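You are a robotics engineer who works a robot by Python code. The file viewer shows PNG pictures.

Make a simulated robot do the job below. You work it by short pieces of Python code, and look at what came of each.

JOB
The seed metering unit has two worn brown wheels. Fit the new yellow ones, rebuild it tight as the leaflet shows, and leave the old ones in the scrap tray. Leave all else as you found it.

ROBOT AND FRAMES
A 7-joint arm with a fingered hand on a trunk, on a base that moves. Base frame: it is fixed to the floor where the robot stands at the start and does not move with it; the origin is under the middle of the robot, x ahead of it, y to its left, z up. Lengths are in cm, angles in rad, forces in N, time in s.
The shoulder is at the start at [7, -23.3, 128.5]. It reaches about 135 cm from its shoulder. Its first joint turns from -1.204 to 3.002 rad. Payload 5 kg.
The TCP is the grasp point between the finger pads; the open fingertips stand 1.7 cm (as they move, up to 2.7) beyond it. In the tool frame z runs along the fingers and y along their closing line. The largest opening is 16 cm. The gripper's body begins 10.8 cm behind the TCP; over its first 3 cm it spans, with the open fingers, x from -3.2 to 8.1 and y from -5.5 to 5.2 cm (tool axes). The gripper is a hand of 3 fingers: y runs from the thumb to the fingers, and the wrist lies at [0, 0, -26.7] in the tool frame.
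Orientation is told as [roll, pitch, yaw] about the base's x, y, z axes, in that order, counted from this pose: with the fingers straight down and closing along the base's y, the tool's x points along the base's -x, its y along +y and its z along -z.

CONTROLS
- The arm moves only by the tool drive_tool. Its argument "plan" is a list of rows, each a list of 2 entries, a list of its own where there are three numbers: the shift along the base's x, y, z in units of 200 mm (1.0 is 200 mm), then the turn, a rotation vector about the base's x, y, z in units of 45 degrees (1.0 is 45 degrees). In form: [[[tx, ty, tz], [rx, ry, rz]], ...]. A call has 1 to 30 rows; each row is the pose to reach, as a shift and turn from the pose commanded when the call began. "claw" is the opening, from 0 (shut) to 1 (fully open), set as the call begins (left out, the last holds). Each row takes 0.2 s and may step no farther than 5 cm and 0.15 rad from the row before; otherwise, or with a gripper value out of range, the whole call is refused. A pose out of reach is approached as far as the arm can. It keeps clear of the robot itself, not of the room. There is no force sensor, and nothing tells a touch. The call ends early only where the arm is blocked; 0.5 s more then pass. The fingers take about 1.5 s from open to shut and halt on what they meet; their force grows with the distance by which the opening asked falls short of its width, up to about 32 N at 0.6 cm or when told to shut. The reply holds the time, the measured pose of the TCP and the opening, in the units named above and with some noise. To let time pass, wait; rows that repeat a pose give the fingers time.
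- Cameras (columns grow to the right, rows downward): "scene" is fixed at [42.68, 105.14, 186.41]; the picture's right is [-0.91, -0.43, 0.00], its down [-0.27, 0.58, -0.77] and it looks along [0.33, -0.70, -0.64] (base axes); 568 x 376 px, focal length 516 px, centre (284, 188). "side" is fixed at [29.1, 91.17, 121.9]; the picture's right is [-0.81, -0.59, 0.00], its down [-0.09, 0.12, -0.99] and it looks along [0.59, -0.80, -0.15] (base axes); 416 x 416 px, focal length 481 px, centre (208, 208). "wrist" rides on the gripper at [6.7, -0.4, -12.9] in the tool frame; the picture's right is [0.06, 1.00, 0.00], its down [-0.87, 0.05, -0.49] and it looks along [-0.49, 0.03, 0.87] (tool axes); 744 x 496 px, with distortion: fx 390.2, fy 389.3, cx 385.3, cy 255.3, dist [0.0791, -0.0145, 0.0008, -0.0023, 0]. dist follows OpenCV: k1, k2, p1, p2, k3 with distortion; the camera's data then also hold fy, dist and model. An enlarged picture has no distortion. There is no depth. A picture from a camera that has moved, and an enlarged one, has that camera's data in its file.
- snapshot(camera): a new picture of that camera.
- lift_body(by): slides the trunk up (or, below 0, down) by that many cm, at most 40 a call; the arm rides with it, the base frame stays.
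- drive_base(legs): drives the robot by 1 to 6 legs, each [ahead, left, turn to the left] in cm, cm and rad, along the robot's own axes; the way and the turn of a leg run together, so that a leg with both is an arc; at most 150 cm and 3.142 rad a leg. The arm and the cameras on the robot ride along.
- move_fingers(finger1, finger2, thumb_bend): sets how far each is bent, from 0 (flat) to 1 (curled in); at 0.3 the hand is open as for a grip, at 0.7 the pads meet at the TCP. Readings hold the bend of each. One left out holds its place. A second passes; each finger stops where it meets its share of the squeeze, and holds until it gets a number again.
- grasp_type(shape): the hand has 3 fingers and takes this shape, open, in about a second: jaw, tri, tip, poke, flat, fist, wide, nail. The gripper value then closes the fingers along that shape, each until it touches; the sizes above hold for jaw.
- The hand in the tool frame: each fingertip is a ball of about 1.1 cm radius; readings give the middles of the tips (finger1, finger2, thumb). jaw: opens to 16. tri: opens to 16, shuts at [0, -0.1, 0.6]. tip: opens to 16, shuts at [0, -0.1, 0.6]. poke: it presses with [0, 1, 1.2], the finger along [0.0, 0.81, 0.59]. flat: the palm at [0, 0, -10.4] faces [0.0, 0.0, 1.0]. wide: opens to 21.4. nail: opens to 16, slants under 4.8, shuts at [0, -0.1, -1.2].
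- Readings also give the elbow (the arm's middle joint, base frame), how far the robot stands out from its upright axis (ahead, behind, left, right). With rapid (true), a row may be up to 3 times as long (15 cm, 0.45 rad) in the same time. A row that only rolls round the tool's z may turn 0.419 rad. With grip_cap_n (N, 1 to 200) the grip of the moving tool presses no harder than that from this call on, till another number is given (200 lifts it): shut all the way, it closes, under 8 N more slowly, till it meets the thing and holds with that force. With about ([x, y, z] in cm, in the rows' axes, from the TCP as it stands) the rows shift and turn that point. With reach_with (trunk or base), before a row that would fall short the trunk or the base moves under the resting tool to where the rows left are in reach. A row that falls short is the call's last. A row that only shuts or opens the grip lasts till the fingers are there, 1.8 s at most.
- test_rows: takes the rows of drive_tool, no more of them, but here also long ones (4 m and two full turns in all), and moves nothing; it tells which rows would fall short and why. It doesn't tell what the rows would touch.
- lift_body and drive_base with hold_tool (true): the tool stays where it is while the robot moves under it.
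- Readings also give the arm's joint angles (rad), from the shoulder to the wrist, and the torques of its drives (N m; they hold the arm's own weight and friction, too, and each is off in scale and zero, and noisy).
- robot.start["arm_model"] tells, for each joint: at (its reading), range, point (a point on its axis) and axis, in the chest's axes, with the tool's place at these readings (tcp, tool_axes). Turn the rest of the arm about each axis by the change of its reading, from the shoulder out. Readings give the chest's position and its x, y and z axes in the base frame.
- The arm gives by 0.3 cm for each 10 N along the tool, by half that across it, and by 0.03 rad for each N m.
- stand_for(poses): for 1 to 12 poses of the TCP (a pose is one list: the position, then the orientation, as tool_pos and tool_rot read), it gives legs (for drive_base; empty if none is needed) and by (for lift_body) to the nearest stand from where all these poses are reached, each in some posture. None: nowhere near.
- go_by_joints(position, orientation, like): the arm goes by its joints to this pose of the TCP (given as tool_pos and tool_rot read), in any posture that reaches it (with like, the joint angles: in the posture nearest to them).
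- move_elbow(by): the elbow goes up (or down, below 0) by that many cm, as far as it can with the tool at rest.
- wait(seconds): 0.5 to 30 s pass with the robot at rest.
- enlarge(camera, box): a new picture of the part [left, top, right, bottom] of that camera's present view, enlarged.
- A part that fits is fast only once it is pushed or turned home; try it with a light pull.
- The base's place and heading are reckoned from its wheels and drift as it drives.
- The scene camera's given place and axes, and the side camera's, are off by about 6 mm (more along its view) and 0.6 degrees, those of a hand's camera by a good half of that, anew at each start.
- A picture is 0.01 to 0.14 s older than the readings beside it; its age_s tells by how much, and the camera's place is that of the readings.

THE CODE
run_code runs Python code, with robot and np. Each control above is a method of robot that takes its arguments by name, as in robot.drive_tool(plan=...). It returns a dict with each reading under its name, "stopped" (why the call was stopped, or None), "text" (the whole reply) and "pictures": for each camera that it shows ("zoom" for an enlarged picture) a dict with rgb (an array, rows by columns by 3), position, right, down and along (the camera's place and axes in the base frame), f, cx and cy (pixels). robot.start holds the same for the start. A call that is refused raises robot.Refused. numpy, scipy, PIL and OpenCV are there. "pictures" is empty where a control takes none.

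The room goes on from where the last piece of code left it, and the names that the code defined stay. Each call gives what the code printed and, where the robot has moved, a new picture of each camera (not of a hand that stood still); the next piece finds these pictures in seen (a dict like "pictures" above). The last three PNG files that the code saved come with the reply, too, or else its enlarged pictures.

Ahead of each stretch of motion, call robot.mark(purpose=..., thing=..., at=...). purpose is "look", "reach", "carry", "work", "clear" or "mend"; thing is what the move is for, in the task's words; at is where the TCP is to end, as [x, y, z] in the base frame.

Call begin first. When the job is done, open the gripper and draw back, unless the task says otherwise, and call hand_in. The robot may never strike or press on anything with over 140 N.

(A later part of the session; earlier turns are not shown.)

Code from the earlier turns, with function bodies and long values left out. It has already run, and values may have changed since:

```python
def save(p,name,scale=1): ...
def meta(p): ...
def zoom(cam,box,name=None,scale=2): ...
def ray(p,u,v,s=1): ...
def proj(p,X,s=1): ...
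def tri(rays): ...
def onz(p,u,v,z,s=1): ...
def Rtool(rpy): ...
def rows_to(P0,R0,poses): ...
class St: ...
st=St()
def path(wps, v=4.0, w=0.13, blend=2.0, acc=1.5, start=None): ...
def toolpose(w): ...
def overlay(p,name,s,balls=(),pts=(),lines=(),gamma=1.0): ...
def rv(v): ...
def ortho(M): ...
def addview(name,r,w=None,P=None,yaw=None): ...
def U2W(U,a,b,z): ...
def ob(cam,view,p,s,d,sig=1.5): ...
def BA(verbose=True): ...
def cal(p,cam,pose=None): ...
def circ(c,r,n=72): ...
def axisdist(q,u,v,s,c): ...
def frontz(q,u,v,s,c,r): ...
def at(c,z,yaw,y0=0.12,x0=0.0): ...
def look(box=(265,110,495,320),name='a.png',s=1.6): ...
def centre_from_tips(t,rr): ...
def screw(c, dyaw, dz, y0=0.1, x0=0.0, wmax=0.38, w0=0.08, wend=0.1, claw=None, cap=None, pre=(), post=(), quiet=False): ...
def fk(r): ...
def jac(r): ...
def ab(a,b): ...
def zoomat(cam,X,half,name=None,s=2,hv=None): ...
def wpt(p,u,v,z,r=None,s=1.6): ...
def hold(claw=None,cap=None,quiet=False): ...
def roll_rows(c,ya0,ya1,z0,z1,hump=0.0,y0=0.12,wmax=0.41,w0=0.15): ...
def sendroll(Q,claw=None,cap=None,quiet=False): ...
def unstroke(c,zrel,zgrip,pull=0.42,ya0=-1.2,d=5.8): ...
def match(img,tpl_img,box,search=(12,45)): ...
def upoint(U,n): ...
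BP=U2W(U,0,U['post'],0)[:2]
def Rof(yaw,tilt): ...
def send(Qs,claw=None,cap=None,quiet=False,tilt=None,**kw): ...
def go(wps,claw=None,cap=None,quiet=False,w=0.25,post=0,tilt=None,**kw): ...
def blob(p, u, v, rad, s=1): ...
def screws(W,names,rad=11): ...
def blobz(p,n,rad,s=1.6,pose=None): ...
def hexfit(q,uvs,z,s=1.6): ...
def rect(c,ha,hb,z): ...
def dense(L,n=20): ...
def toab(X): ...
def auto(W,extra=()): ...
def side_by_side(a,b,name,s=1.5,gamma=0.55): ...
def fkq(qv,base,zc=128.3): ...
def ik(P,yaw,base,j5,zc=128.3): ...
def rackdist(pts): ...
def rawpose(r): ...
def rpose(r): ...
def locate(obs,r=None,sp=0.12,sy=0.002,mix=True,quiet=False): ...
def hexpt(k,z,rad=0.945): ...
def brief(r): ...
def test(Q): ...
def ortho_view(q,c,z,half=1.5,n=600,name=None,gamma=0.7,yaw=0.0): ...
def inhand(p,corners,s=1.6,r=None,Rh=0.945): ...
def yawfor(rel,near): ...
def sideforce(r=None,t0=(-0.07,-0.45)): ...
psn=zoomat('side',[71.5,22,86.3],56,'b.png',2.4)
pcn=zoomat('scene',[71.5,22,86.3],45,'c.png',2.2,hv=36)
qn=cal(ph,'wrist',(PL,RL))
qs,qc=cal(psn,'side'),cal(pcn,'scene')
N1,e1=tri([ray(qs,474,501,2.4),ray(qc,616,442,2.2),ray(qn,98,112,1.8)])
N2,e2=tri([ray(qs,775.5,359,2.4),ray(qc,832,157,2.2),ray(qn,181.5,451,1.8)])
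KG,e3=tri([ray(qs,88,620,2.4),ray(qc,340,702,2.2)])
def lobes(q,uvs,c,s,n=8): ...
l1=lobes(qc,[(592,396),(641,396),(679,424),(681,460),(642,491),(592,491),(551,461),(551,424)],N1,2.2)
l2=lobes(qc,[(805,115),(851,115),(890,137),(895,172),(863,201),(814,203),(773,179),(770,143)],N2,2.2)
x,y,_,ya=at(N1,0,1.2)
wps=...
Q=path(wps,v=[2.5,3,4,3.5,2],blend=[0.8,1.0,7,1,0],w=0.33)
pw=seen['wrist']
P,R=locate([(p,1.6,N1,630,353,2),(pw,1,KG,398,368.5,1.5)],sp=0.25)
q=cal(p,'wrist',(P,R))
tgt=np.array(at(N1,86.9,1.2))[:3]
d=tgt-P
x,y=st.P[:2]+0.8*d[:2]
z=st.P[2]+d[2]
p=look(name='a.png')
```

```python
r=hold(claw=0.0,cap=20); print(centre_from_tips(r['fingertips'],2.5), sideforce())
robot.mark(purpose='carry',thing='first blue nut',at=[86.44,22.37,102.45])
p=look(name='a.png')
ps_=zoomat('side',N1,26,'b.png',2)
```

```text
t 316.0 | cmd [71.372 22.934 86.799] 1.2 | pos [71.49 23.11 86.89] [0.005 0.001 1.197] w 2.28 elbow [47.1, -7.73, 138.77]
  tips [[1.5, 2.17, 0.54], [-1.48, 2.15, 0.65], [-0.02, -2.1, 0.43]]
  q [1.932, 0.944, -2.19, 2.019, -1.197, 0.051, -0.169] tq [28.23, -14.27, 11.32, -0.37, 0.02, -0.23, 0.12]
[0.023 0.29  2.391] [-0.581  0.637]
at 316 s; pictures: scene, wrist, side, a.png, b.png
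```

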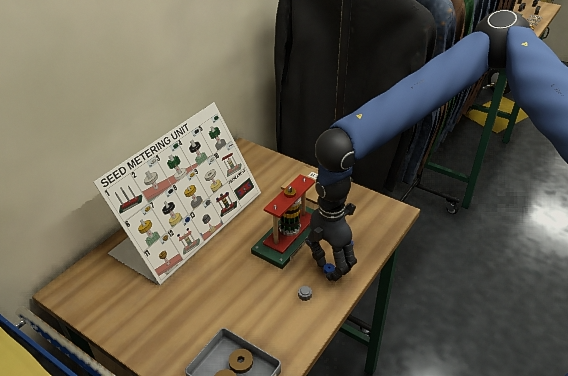

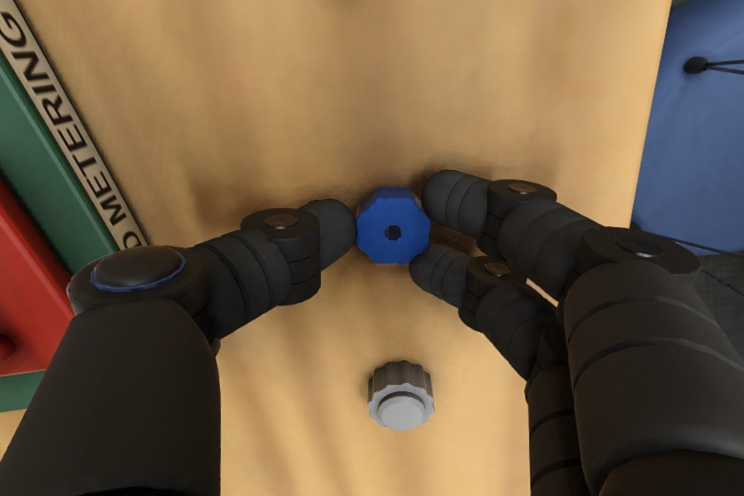

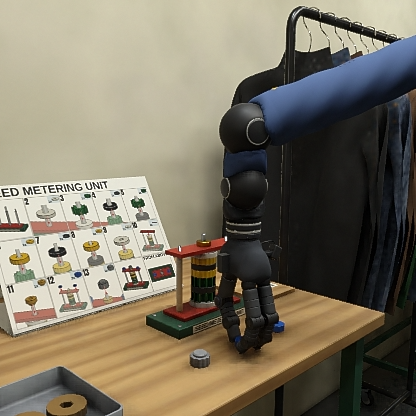

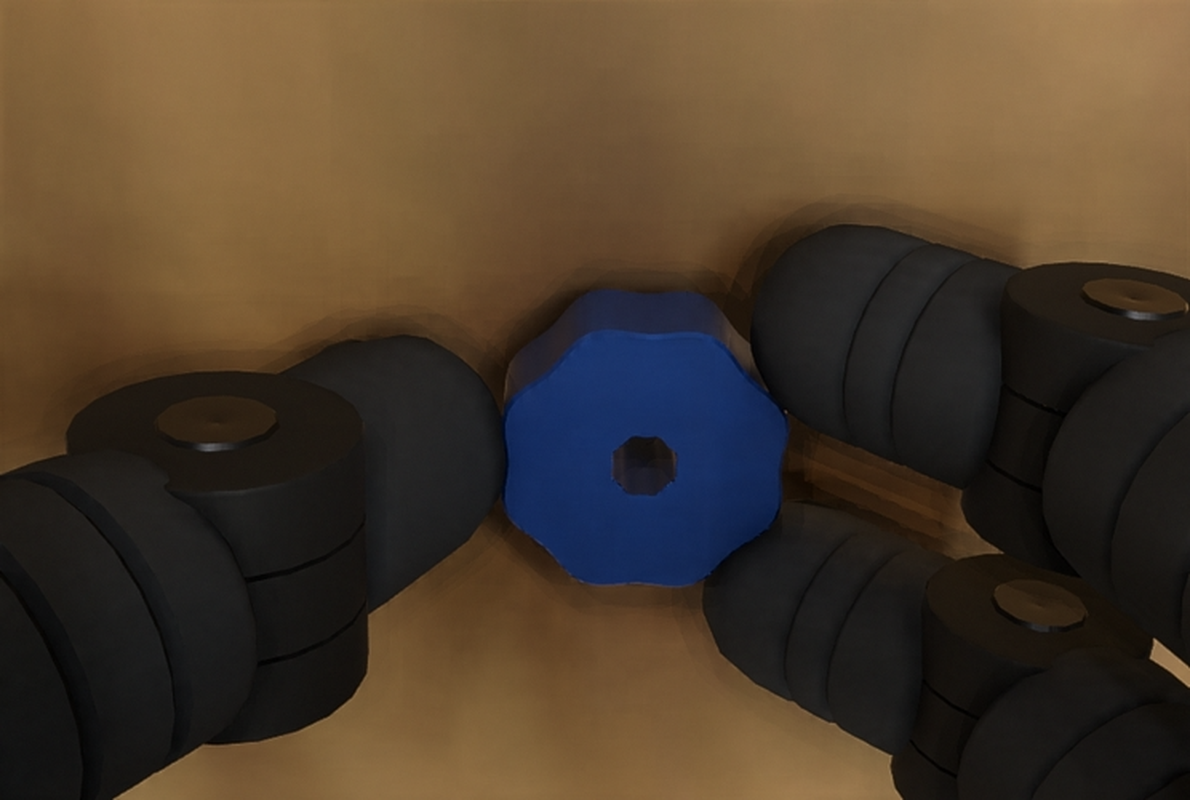

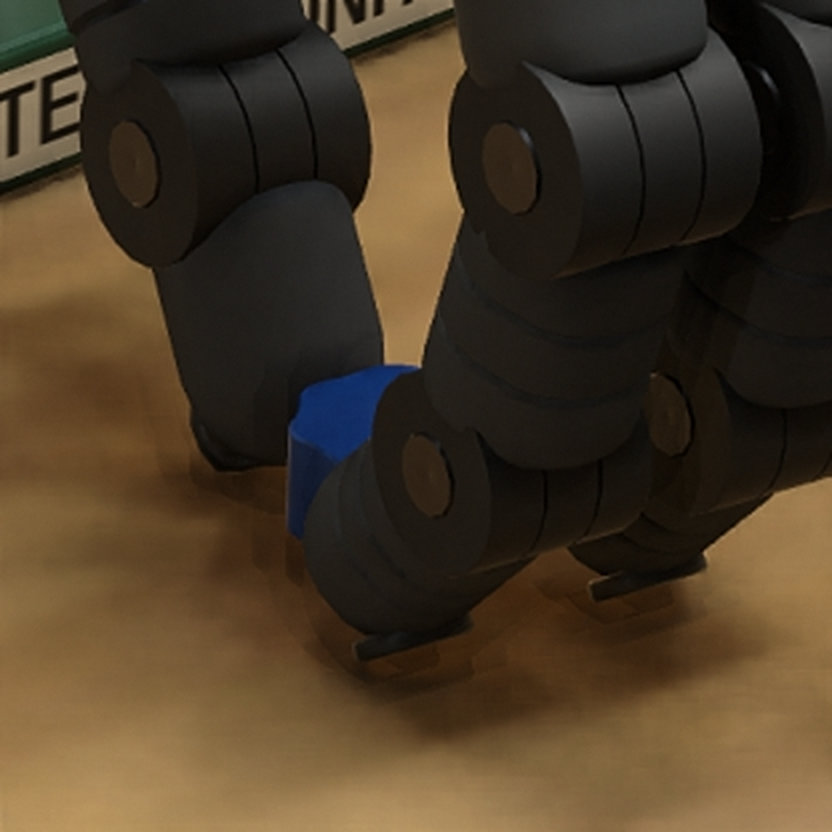

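```python
X,tN=wpt(p,645,466,86.68); print(X,tN)
ya=2.0
x,y,_,_=at(BP,0,ya,y0=tN[1],x0=tN[0]); x-=0.12; y-=0.05
wps=[(st.P[0],st.P[1],89.5,st.yaw),(st.P[0]+0.3,st.P[1],105.8,1.7),(x,y,105.8,ya),(x,y,103.7,ya)]
r=go(wps,v=[2,4,4,1.3],blend=[1.0,6,1.2,0],w=0.14)
p=look(name='a.png')
ps_=zoomat('side',[*BP,102],20,'b.png',2.2)
pc_=zoomat('scene',[*BP,102],21,'c.png',2,hv=16)
```

```text
[71.23  23.087 86.68 ] [0.119 0.23  0.211]
t 318.9 | cmd [ 86.482  22.519 103.7  ] 2.0 | pos [ 86.57  22.37 103.87] [-0.002  0.003  1.998] w 2.12 elbow [50.71, 0.38, 149.86]
  tips [[1.5, 2.17, 0.54], [-1.5, 1.94, 0.5], [-0.02, -1.94, 0.39]]
  q [2.138, 0.745, -2.234, 1.66, -1.279, 0.37, -1.154] tq [34.96, -17.42, 11.89, -4.12, 0.05, -0.62, 0.24]
at 319 s; pictures: scene, wrist, side, a.png, b.png, c.png
```

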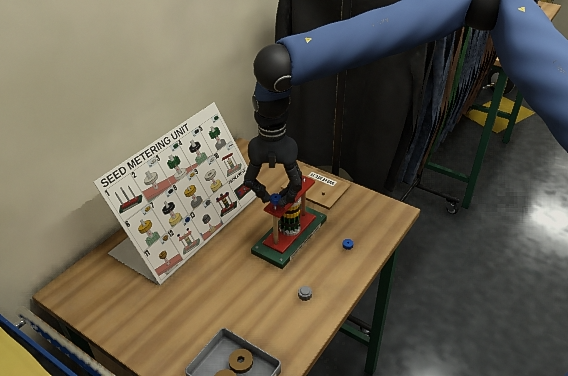

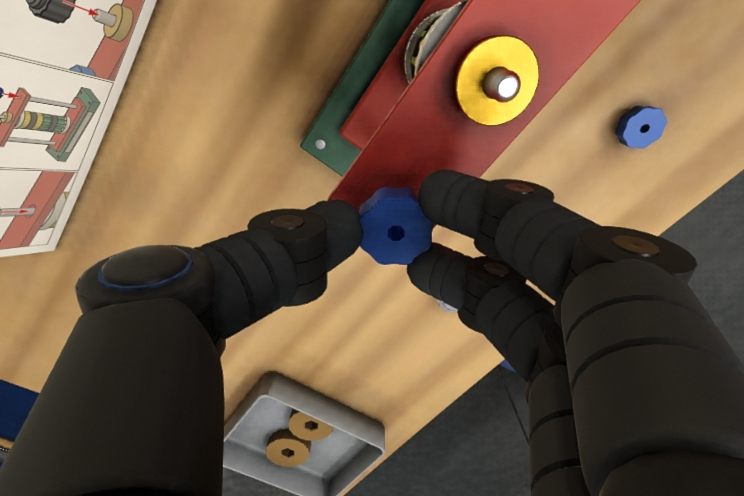

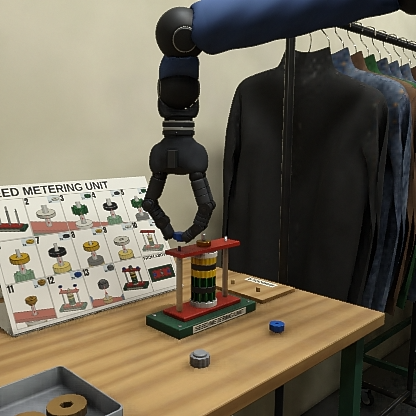

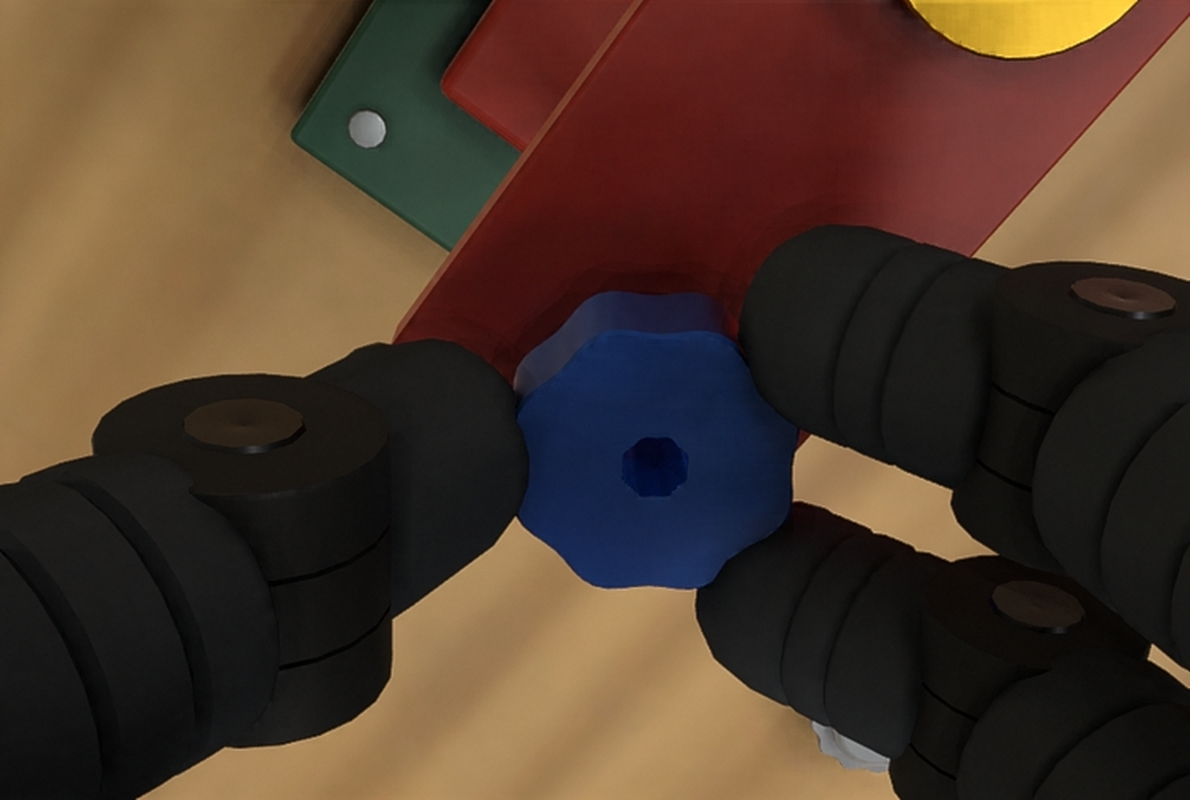

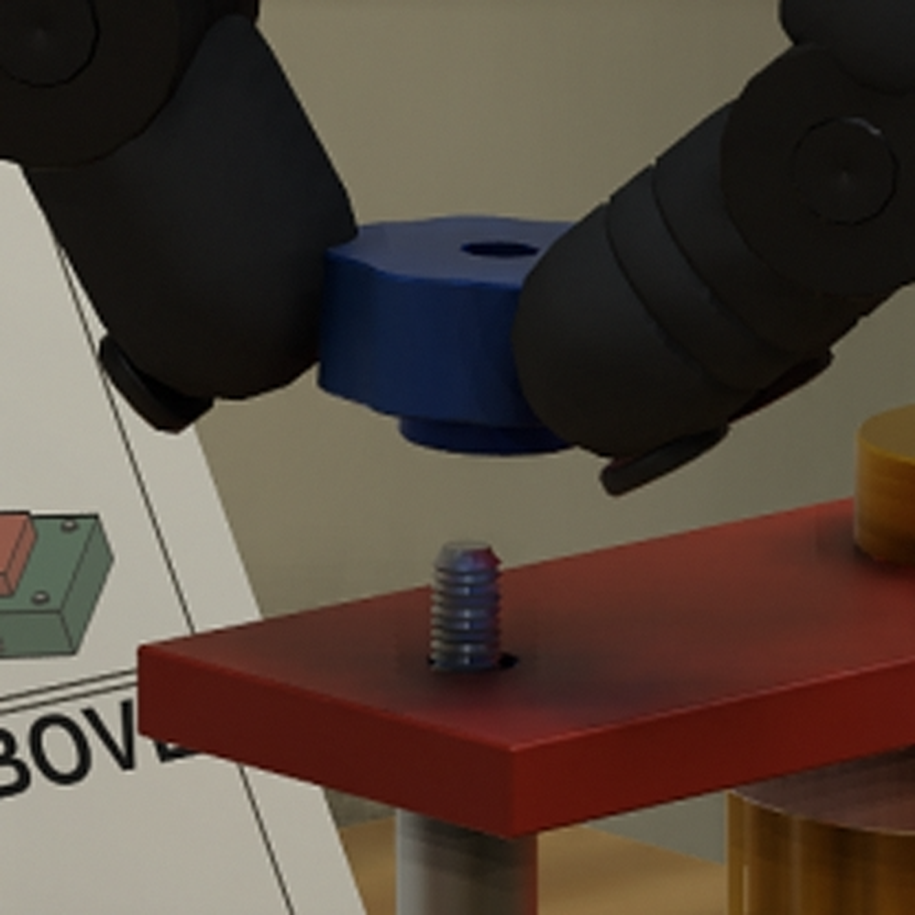

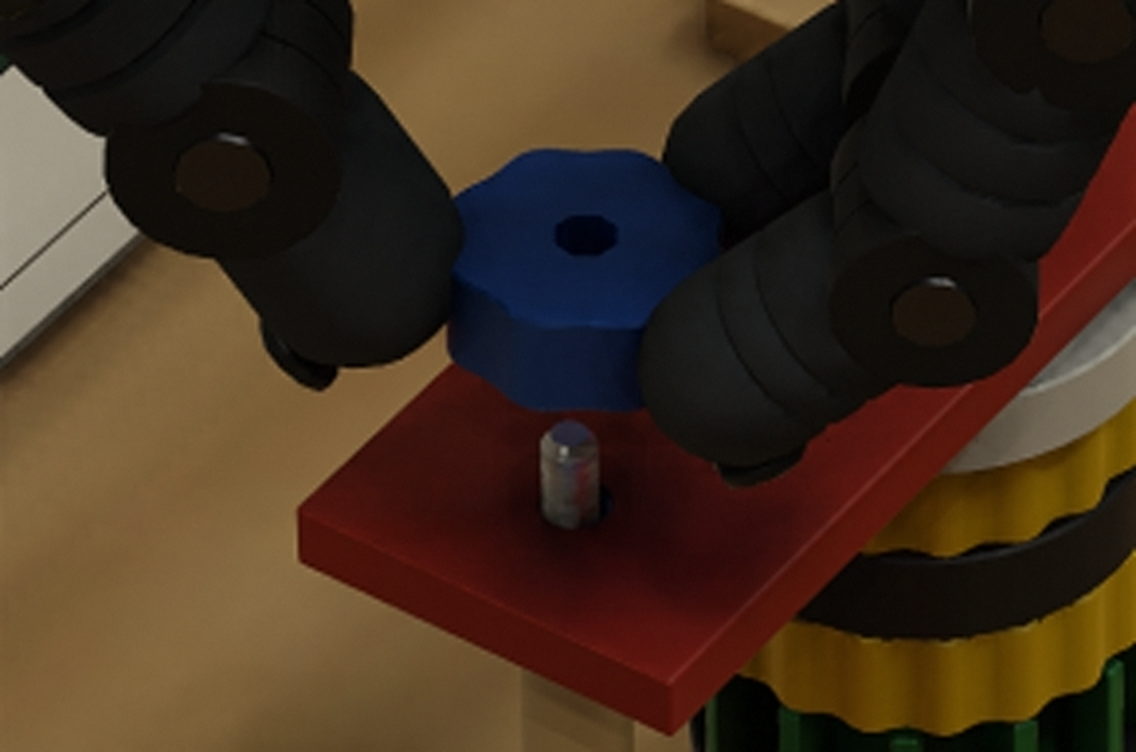

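```python
qs,qc=cal(ps_,'side'),cal(pc_,'scene')
Xn,e=tri([ray(qs,501,249,2.2),ray(qc,586,235,2)]); Xs,e2=tri([ray(qs,466,546,2.2),ray(qc,570,433,2)])
print(Xn,e,Xs,e2,Xn-Xs, Xs[:2]-BP)
pw=seen['wrist']
P,R=locate([(pw,1,'shaft',508,87.5,1),(p,1.6,'s++',367,129,2),(pw,1,N2,645,128.5,1.5)])
X=onz(cal(p,'wrist',(P,R)),655,467,Xn[2],1.6); print(X,X[:2]-BP,R.T@(X-P))
print(axisdist(qs,400,430,2.2,BP))
```

```text
[ 86.334  22.053 103.677] [0.01, 0.01] [ 86.424  22.387 101.197] [0.0, 0.0] [-0.09  -0.334  2.481] [-0.019  0.022]
located [ 86.594  22.287 103.779] drot [0. 0. 0.] sd [0.033 0.025 0.077 0.002] res [ 0.  -0.4 -0.  -0.   0.   0.3]
[ 86.37   22.001 103.677] [-0.072 -0.365] [0.168 0.322 0.101]
(0.55, 102.18)
at 319 s; pictures: none, as the robot has not moved
```

```python
r=go([(st.P[0]+0.03,st.P[1]+0.27,st.P[2]-0.65,st.yaw)],v=0.35)
p=look(name='a.png')
ps_=zoomat('side',[*BP,102],20,'b.png',2.2)
pc_=zoomat('scene',[*BP,102],21,'c.png',2,hv=16)
```

```text
t 319.8 | cmd [ 86.512  22.789 103.05 ] 2.0 | pos [ 86.62  22.76 103.21] [-0.002  0.003  1.998] w 2.12 elbow [50.97, 0.38, 149.38]
  tips [[1.5, 2.17, 0.54], [-1.5, 1.94, 0.5], [-0.02, -1.94, 0.39]]
  q [2.128, 0.744, -2.232, 1.662, -1.272, 0.363, -1.147] tq [35.13, -15.4, 12.53, -3.66, 0.0, -0.59, 0.13]
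at 320 s; pictures: scene, wrist, side, a.png, b.png, c.png
```

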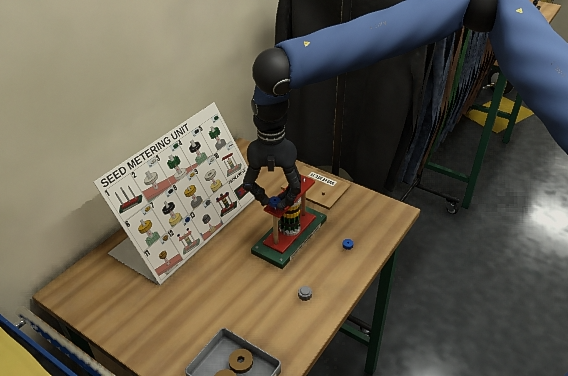

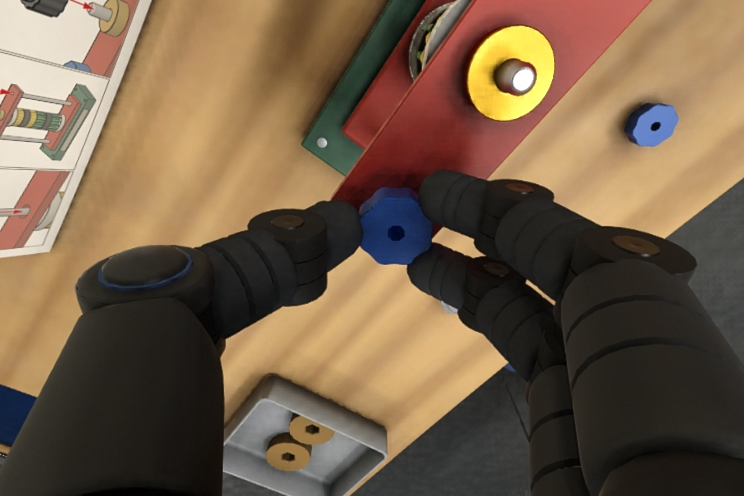

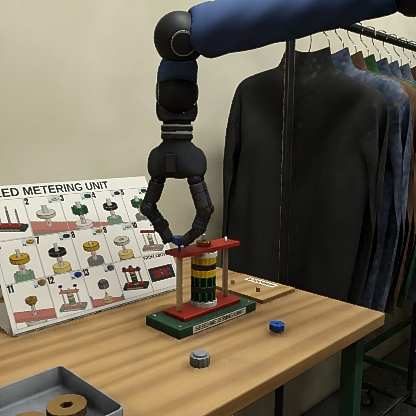

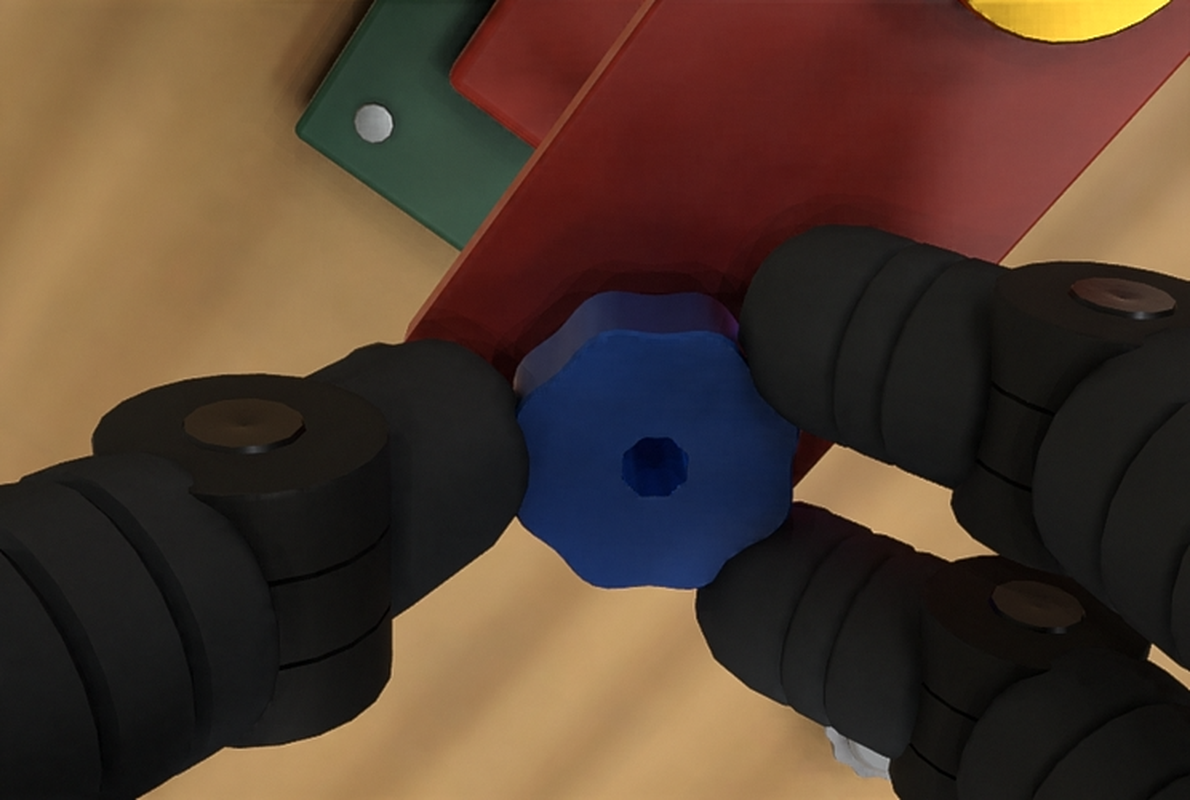

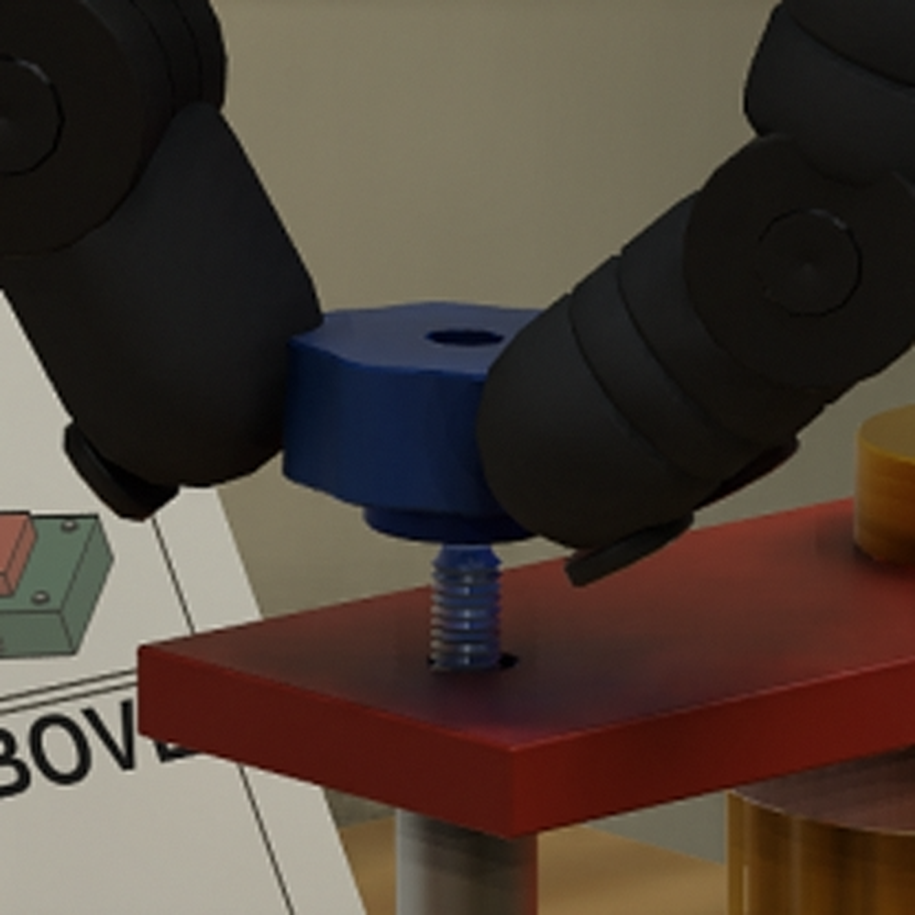

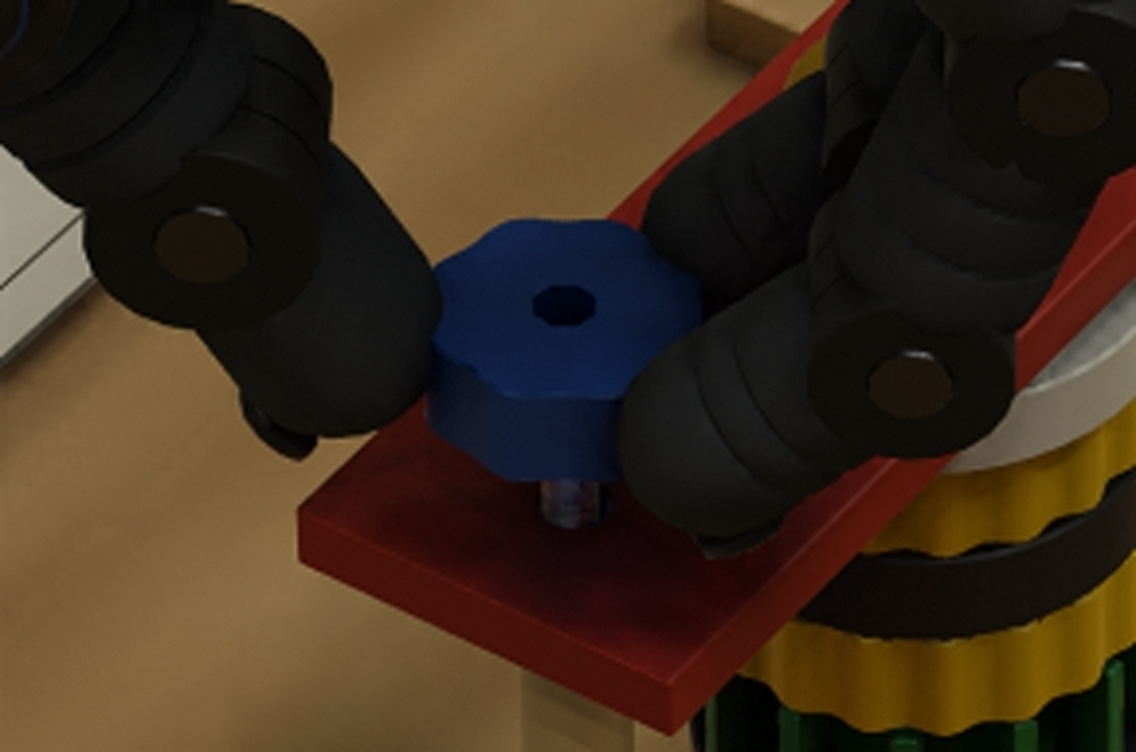

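```python
qs,qc=cal(ps_,'side'),cal(pc_,'scene')
Xn,e=tri([ray(qs,465,338,2.2),ray(qc,564,306,2)]); print(Xn,e,Xn-Xs)
d=-(Xn-Xs)[:2]-[0.03,0.015]; print(d)
assert np.abs(d).max()<0.2
zc=st.P[2]-(Xn[2]-102.2)-0.05
r=go([(st.P[0]+0.7*d[0],st.P[1]+0.7*d[1],st.P[2]-0.2,st.yaw),(st.P[0]+0.7*d[0],st.P[1]+0.7*d[1],zc,st.yaw)],v=0.25,blend=[0.05,0],post=1)
print(sideforce())
p=look(name='a.png')
ps_=zoomat('side',[*BP,102],20,'b.png',2.2)
pc_=zoomat('scene',[*BP,102],21,'c.png',2,hv=16)
```

```text
[ 86.423  22.416 102.969] [0.01, 0.01] [-0.001  0.029  1.773]
[-0.029 -0.044]
t 321.0 | cmd [ 86.491  22.758 102.231] 2.0 | pos [ 86.73  22.84 102.36] [0.    0.003 1.998] w 2.12 elbow [51.12, 0.61, 148.64]
  tips [[1.5, 2.17, 0.54], [-1.5, 1.94, 0.5], [-0.02, -1.94, 0.39]]
  q [2.117, 0.744, -2.232, 1.662, -1.265, 0.356, -1.147] tq [35.04, -16.72, 11.8, -4.98, 0.06, -1.1, 0.01]
[ 2.089 -1.311]
at 321 s; pictures: scene, wrist, side, a.png, b.png, c.png
```

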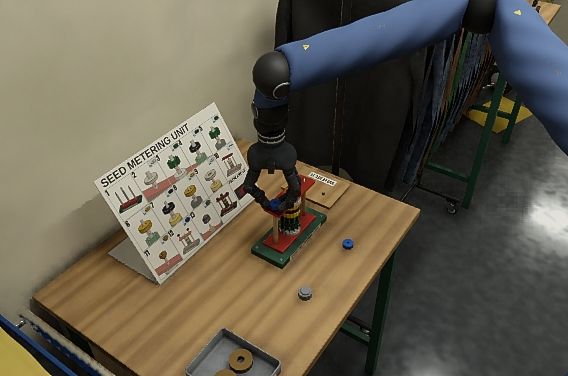

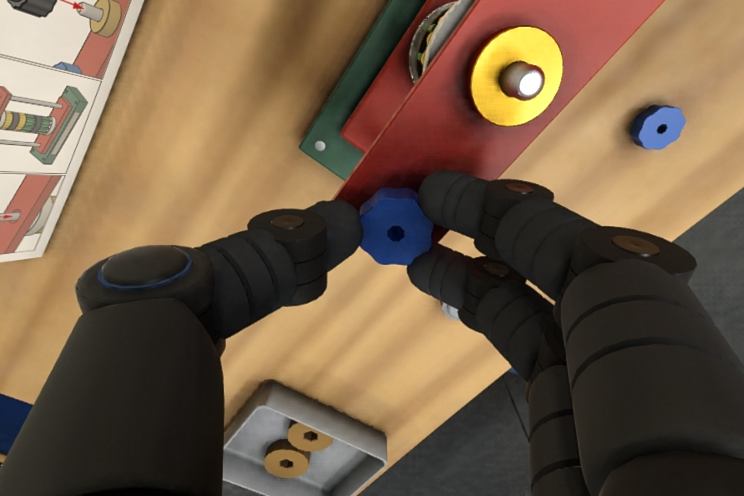

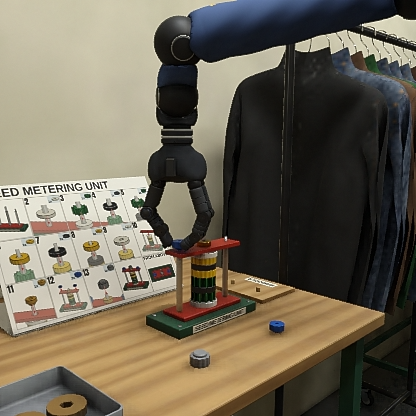

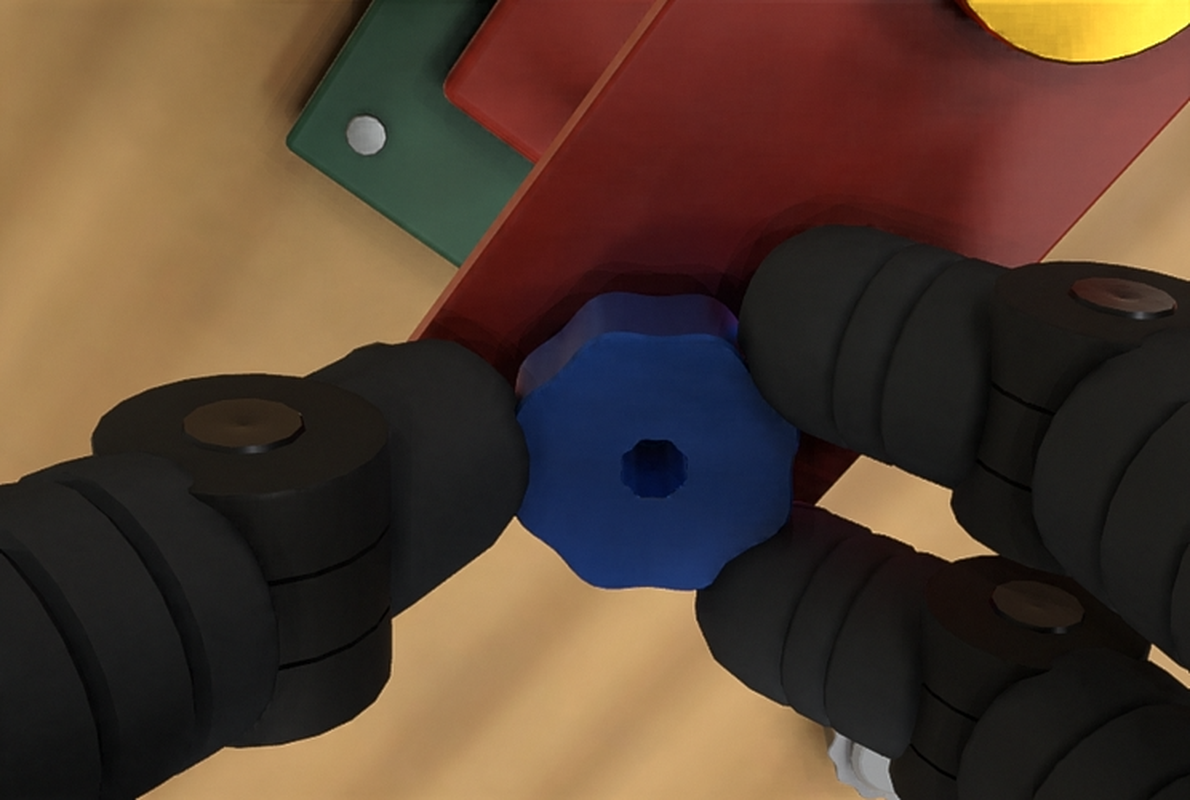

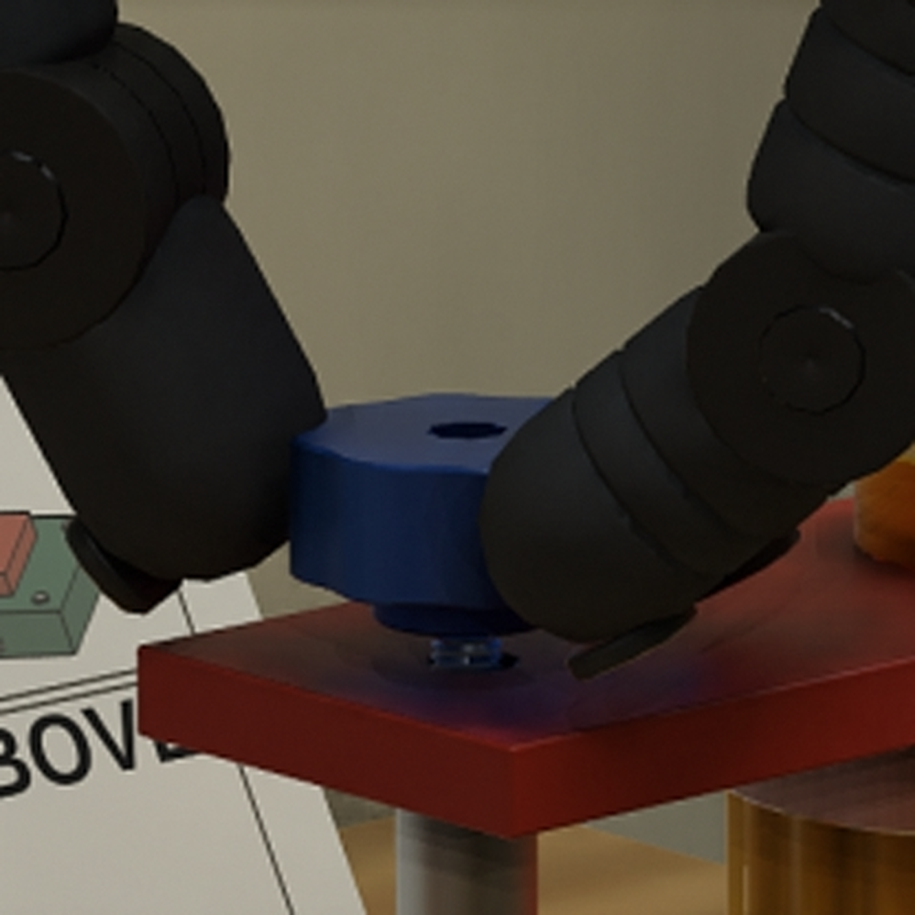

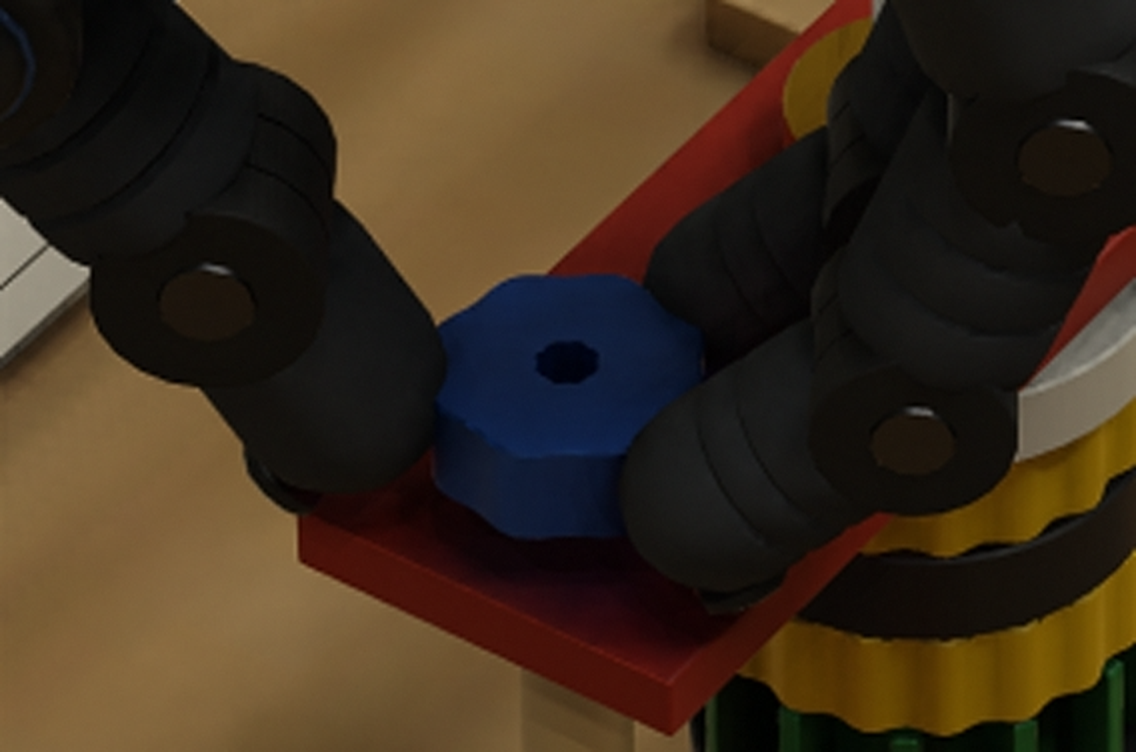

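```python
qs,qc=cal(ps_,'side'),cal(pc_,'scene')
Xn,e=tri([ray(qs,467,430,2.2),ray(qc,567,362,2)]); print(Xn,e,Xn-Xs)
robot.mark(purpose='work',thing='first blue nut',at=[86.44,22.37,102.0])
x0,y0=0.15,0.33
cN=st.P[:2]+(Rtool([0,0,st.yaw])@np.array([x0,y0,0]))[:2]+[-0.04,0.02]; print(cN)
pre=[at(cN,st.P[2]-0.15,st.yaw,y0,x0)]
r=screw(cN,-4.1,-0.07,y0=y0,x0=x0,wmax=0.36,pre=pre)
print(sideforce(), r["joints allow a turn about the tool's z of"])
p=look(name='a.png')
ps_=zoomat('side',[*BP,102],20,'b.png',2.2)
pc_=zoomat('scene',[*BP,102],21,'c.png',2,hv=16)
```

```text
[ 86.422  22.39  102.183] [0.01, 0.01] [-0.001  0.002  0.986]
[86.213 22.504]
t 324.5 | cmd [ 85.853  22.542 102.011] -2.1 | pos [ 86.01  22.59 102.17] [-0.003  0.005 -2.098] w 2.22 elbow [51.19, -1.19, 146.29]
  tips [[1.49, 2.11, 0.53], [-1.54, 1.87, 0.49], [-0.02, -1.94, 0.39]]
  q [2.049, 0.791, -2.112, 1.665, -1.349, 0.309, 2.927] tq [32.83, -14.23, 11.52, -1.98, -0.31, -0.26, 0.07]
[-0.991 -0.03 ] [0.0, -5.934]
at 324 s; pictures: scene, wrist, side, a.png, b.png, c.png
```

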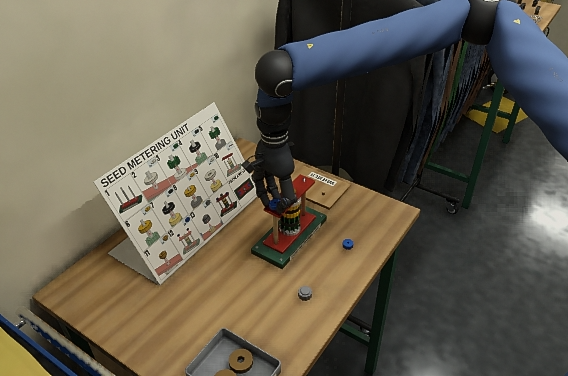

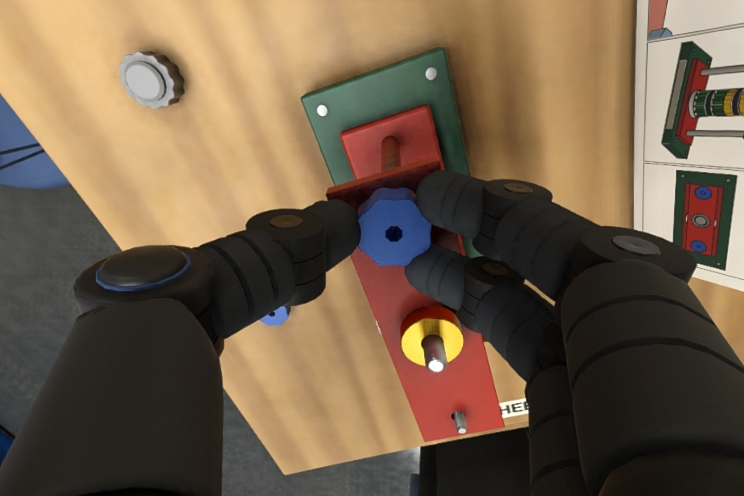

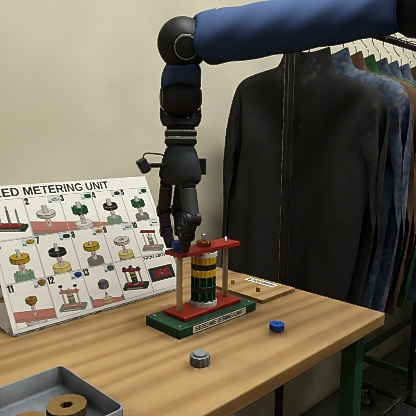

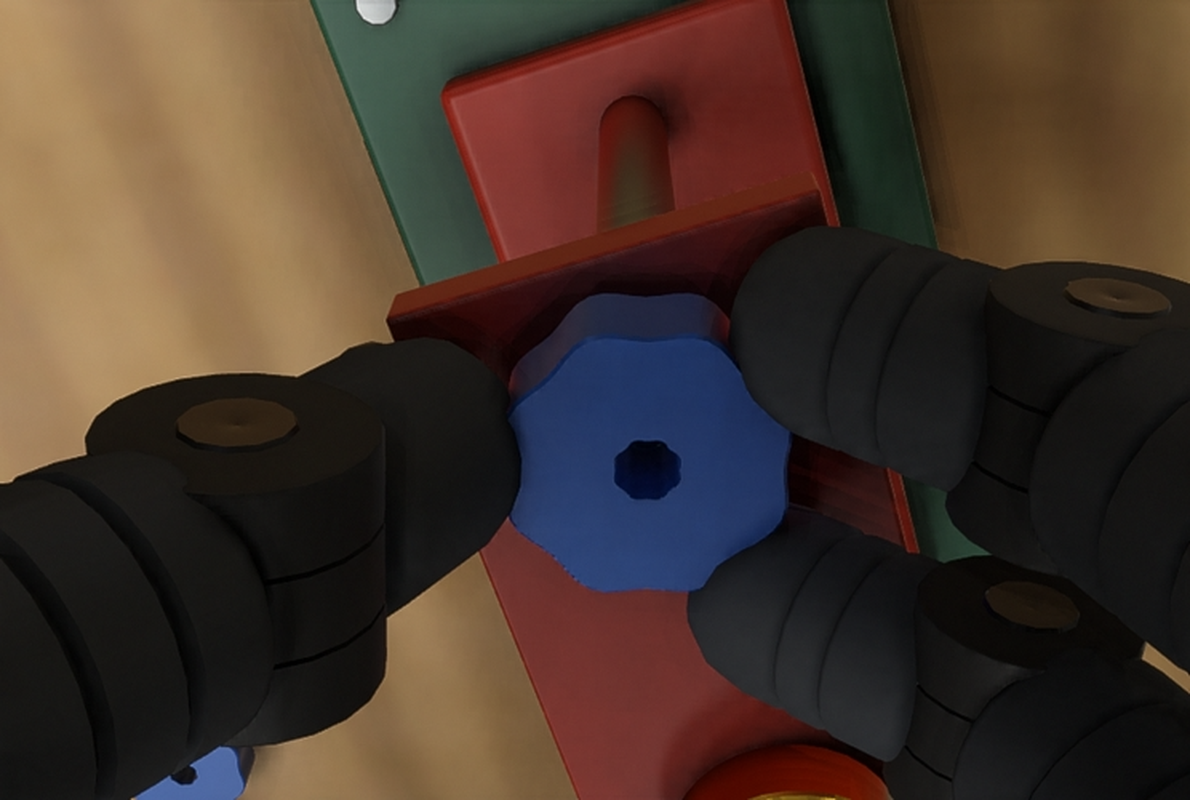

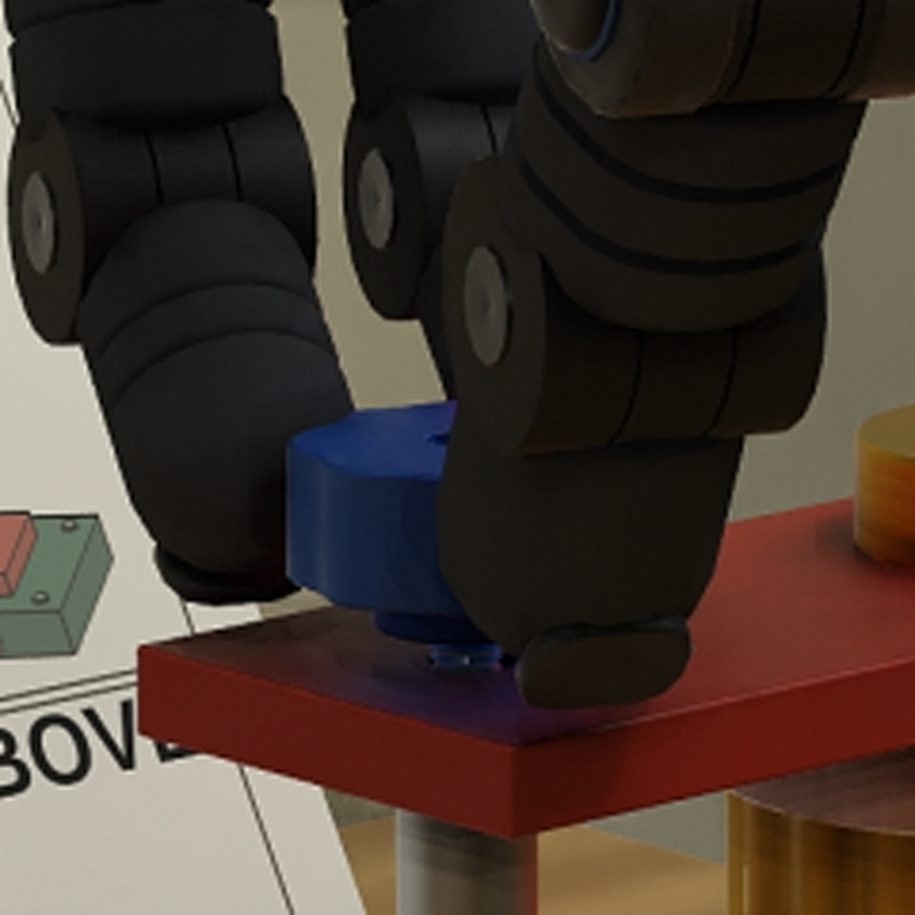

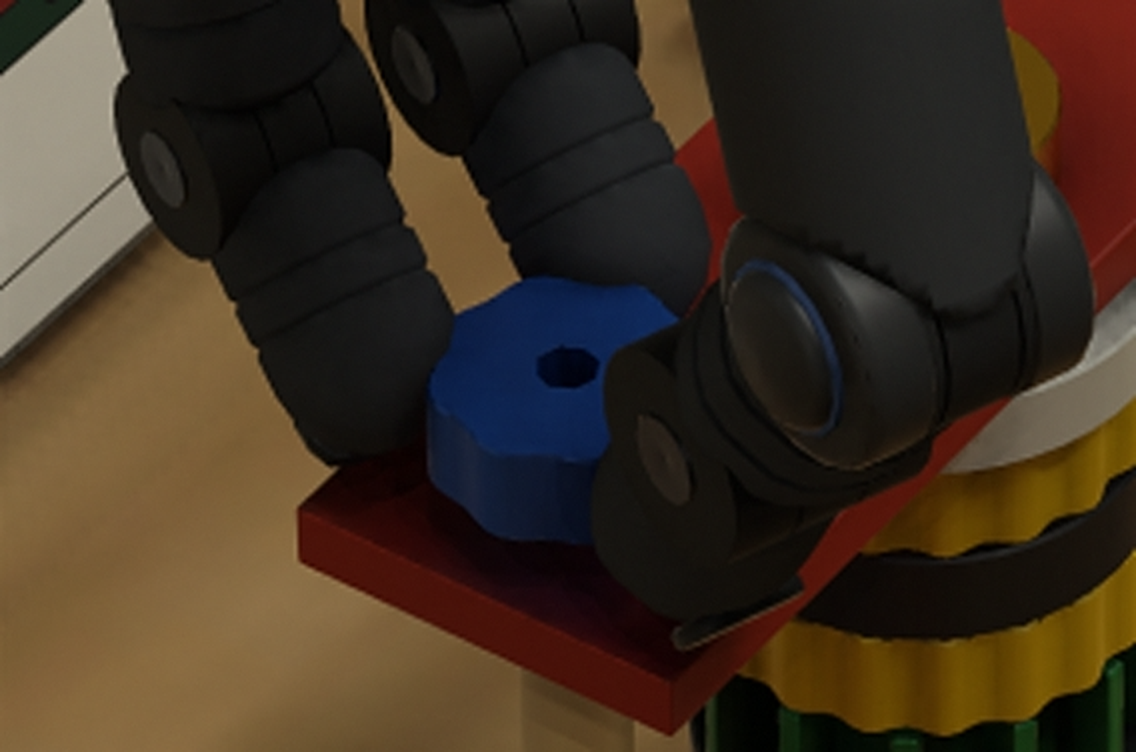

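```python
def rows2(c,ya0,ya1,z0,z1,hump,y0,x0,wmax=0.41,w0=0.15):
    n=1
    while True:
        k=np.arange(n); s=np.minimum(np.minimum(w0+0.13*k,w0+0.13*k[::-1]),wmax)
        if s.sum()>=abs(ya1-ya0): break
        n+=1
    f=np.cumsum(s)/s.sum()
    return [np.array(at(c,z0+(z1-z0)*t+hump*min(1,t/0.12,(1-t)/0.1),ya0+(ya1-ya0)*t,y0,x0)) for t in f]
def regrip(c,zg,back=7*np.pi/4,y0=0.22,x0=0.05,op=0.225,hump=0.35,cap=200):
    hold(claw=op,quiet=True)
    sendroll(rows2(c,st.yaw,st.yaw+back,st.P[2],zg,hump,y0,x0),quiet=True)
    r=hold(claw=0.0,cap=cap); cc=centre_from_tips(r['fingertips'],2.5); print('grip centre',cc,'F',sideforce())
    return r
def nutpics(c,tag=''):
    global p,ps_,pc_
    p=look(name='a.png'); ps_=zoomat('side',[*c,102],20,'b.png',2.2); pc_=zoomat('scene',[*c,102],21,'c.png',2,hv=16)
cN=np.array([86.215,22.52])
ps_prev=ps_
r=regrip(cN,102.1)
pg=look(name='g.png')
r=screw(cN,-7*np.pi/4,-0.11,y0=0.22,x0=0.05,wmax=0.41)
print(sideforce())
p=look(name='a.png'); ps_=zoomat('side',[*BP,102],20,'b.png',2.2)
```

```text
t 330.9 | cmd [ 86.111  22.72  102.1  ] 3.398 | pos [ 86.38  22.66 102.13] [-0.003  0.004 -2.887] w 2.02 elbow [50.9, 2.04, 152.57]
  tips [[1.49, 1.91, 0.62], [-1.53, 2.04, 0.72], [-0.08, -2.1, 0.41]]
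  q [2.21, 0.695, -2.4, 1.691, -1.127, 0.421, -2.494] tq [34.57, -19.74, 12.56, -4.1, 0.21, 0.18, 0.17]
grip centre [-0.096  0.218  2.319] F [-1.345  2.111]
t 335.1 | cmd [ 86.     22.588 101.99 ] -2.1 | pos [ 86.12  22.65 102.05] [-0.003  0.003 -2.099] w 2.0 elbow [51.66, -1.6, 144.89]
  tips [[1.42, 1.8, 0.62], [-1.5, 1.91, 0.67], [-0.08, -2.1, 0.41]]
  q [2.028, 0.794, -2.077, 1.66, -1.372, 0.295, 2.923] tq [34.81, -14.3, 12.96, -2.35, -0.3, -0.31, -0.03]
[-0.832 -0.131]
at 335 s; pictures: scene, wrist, side, g.png, a.png, b.png
```

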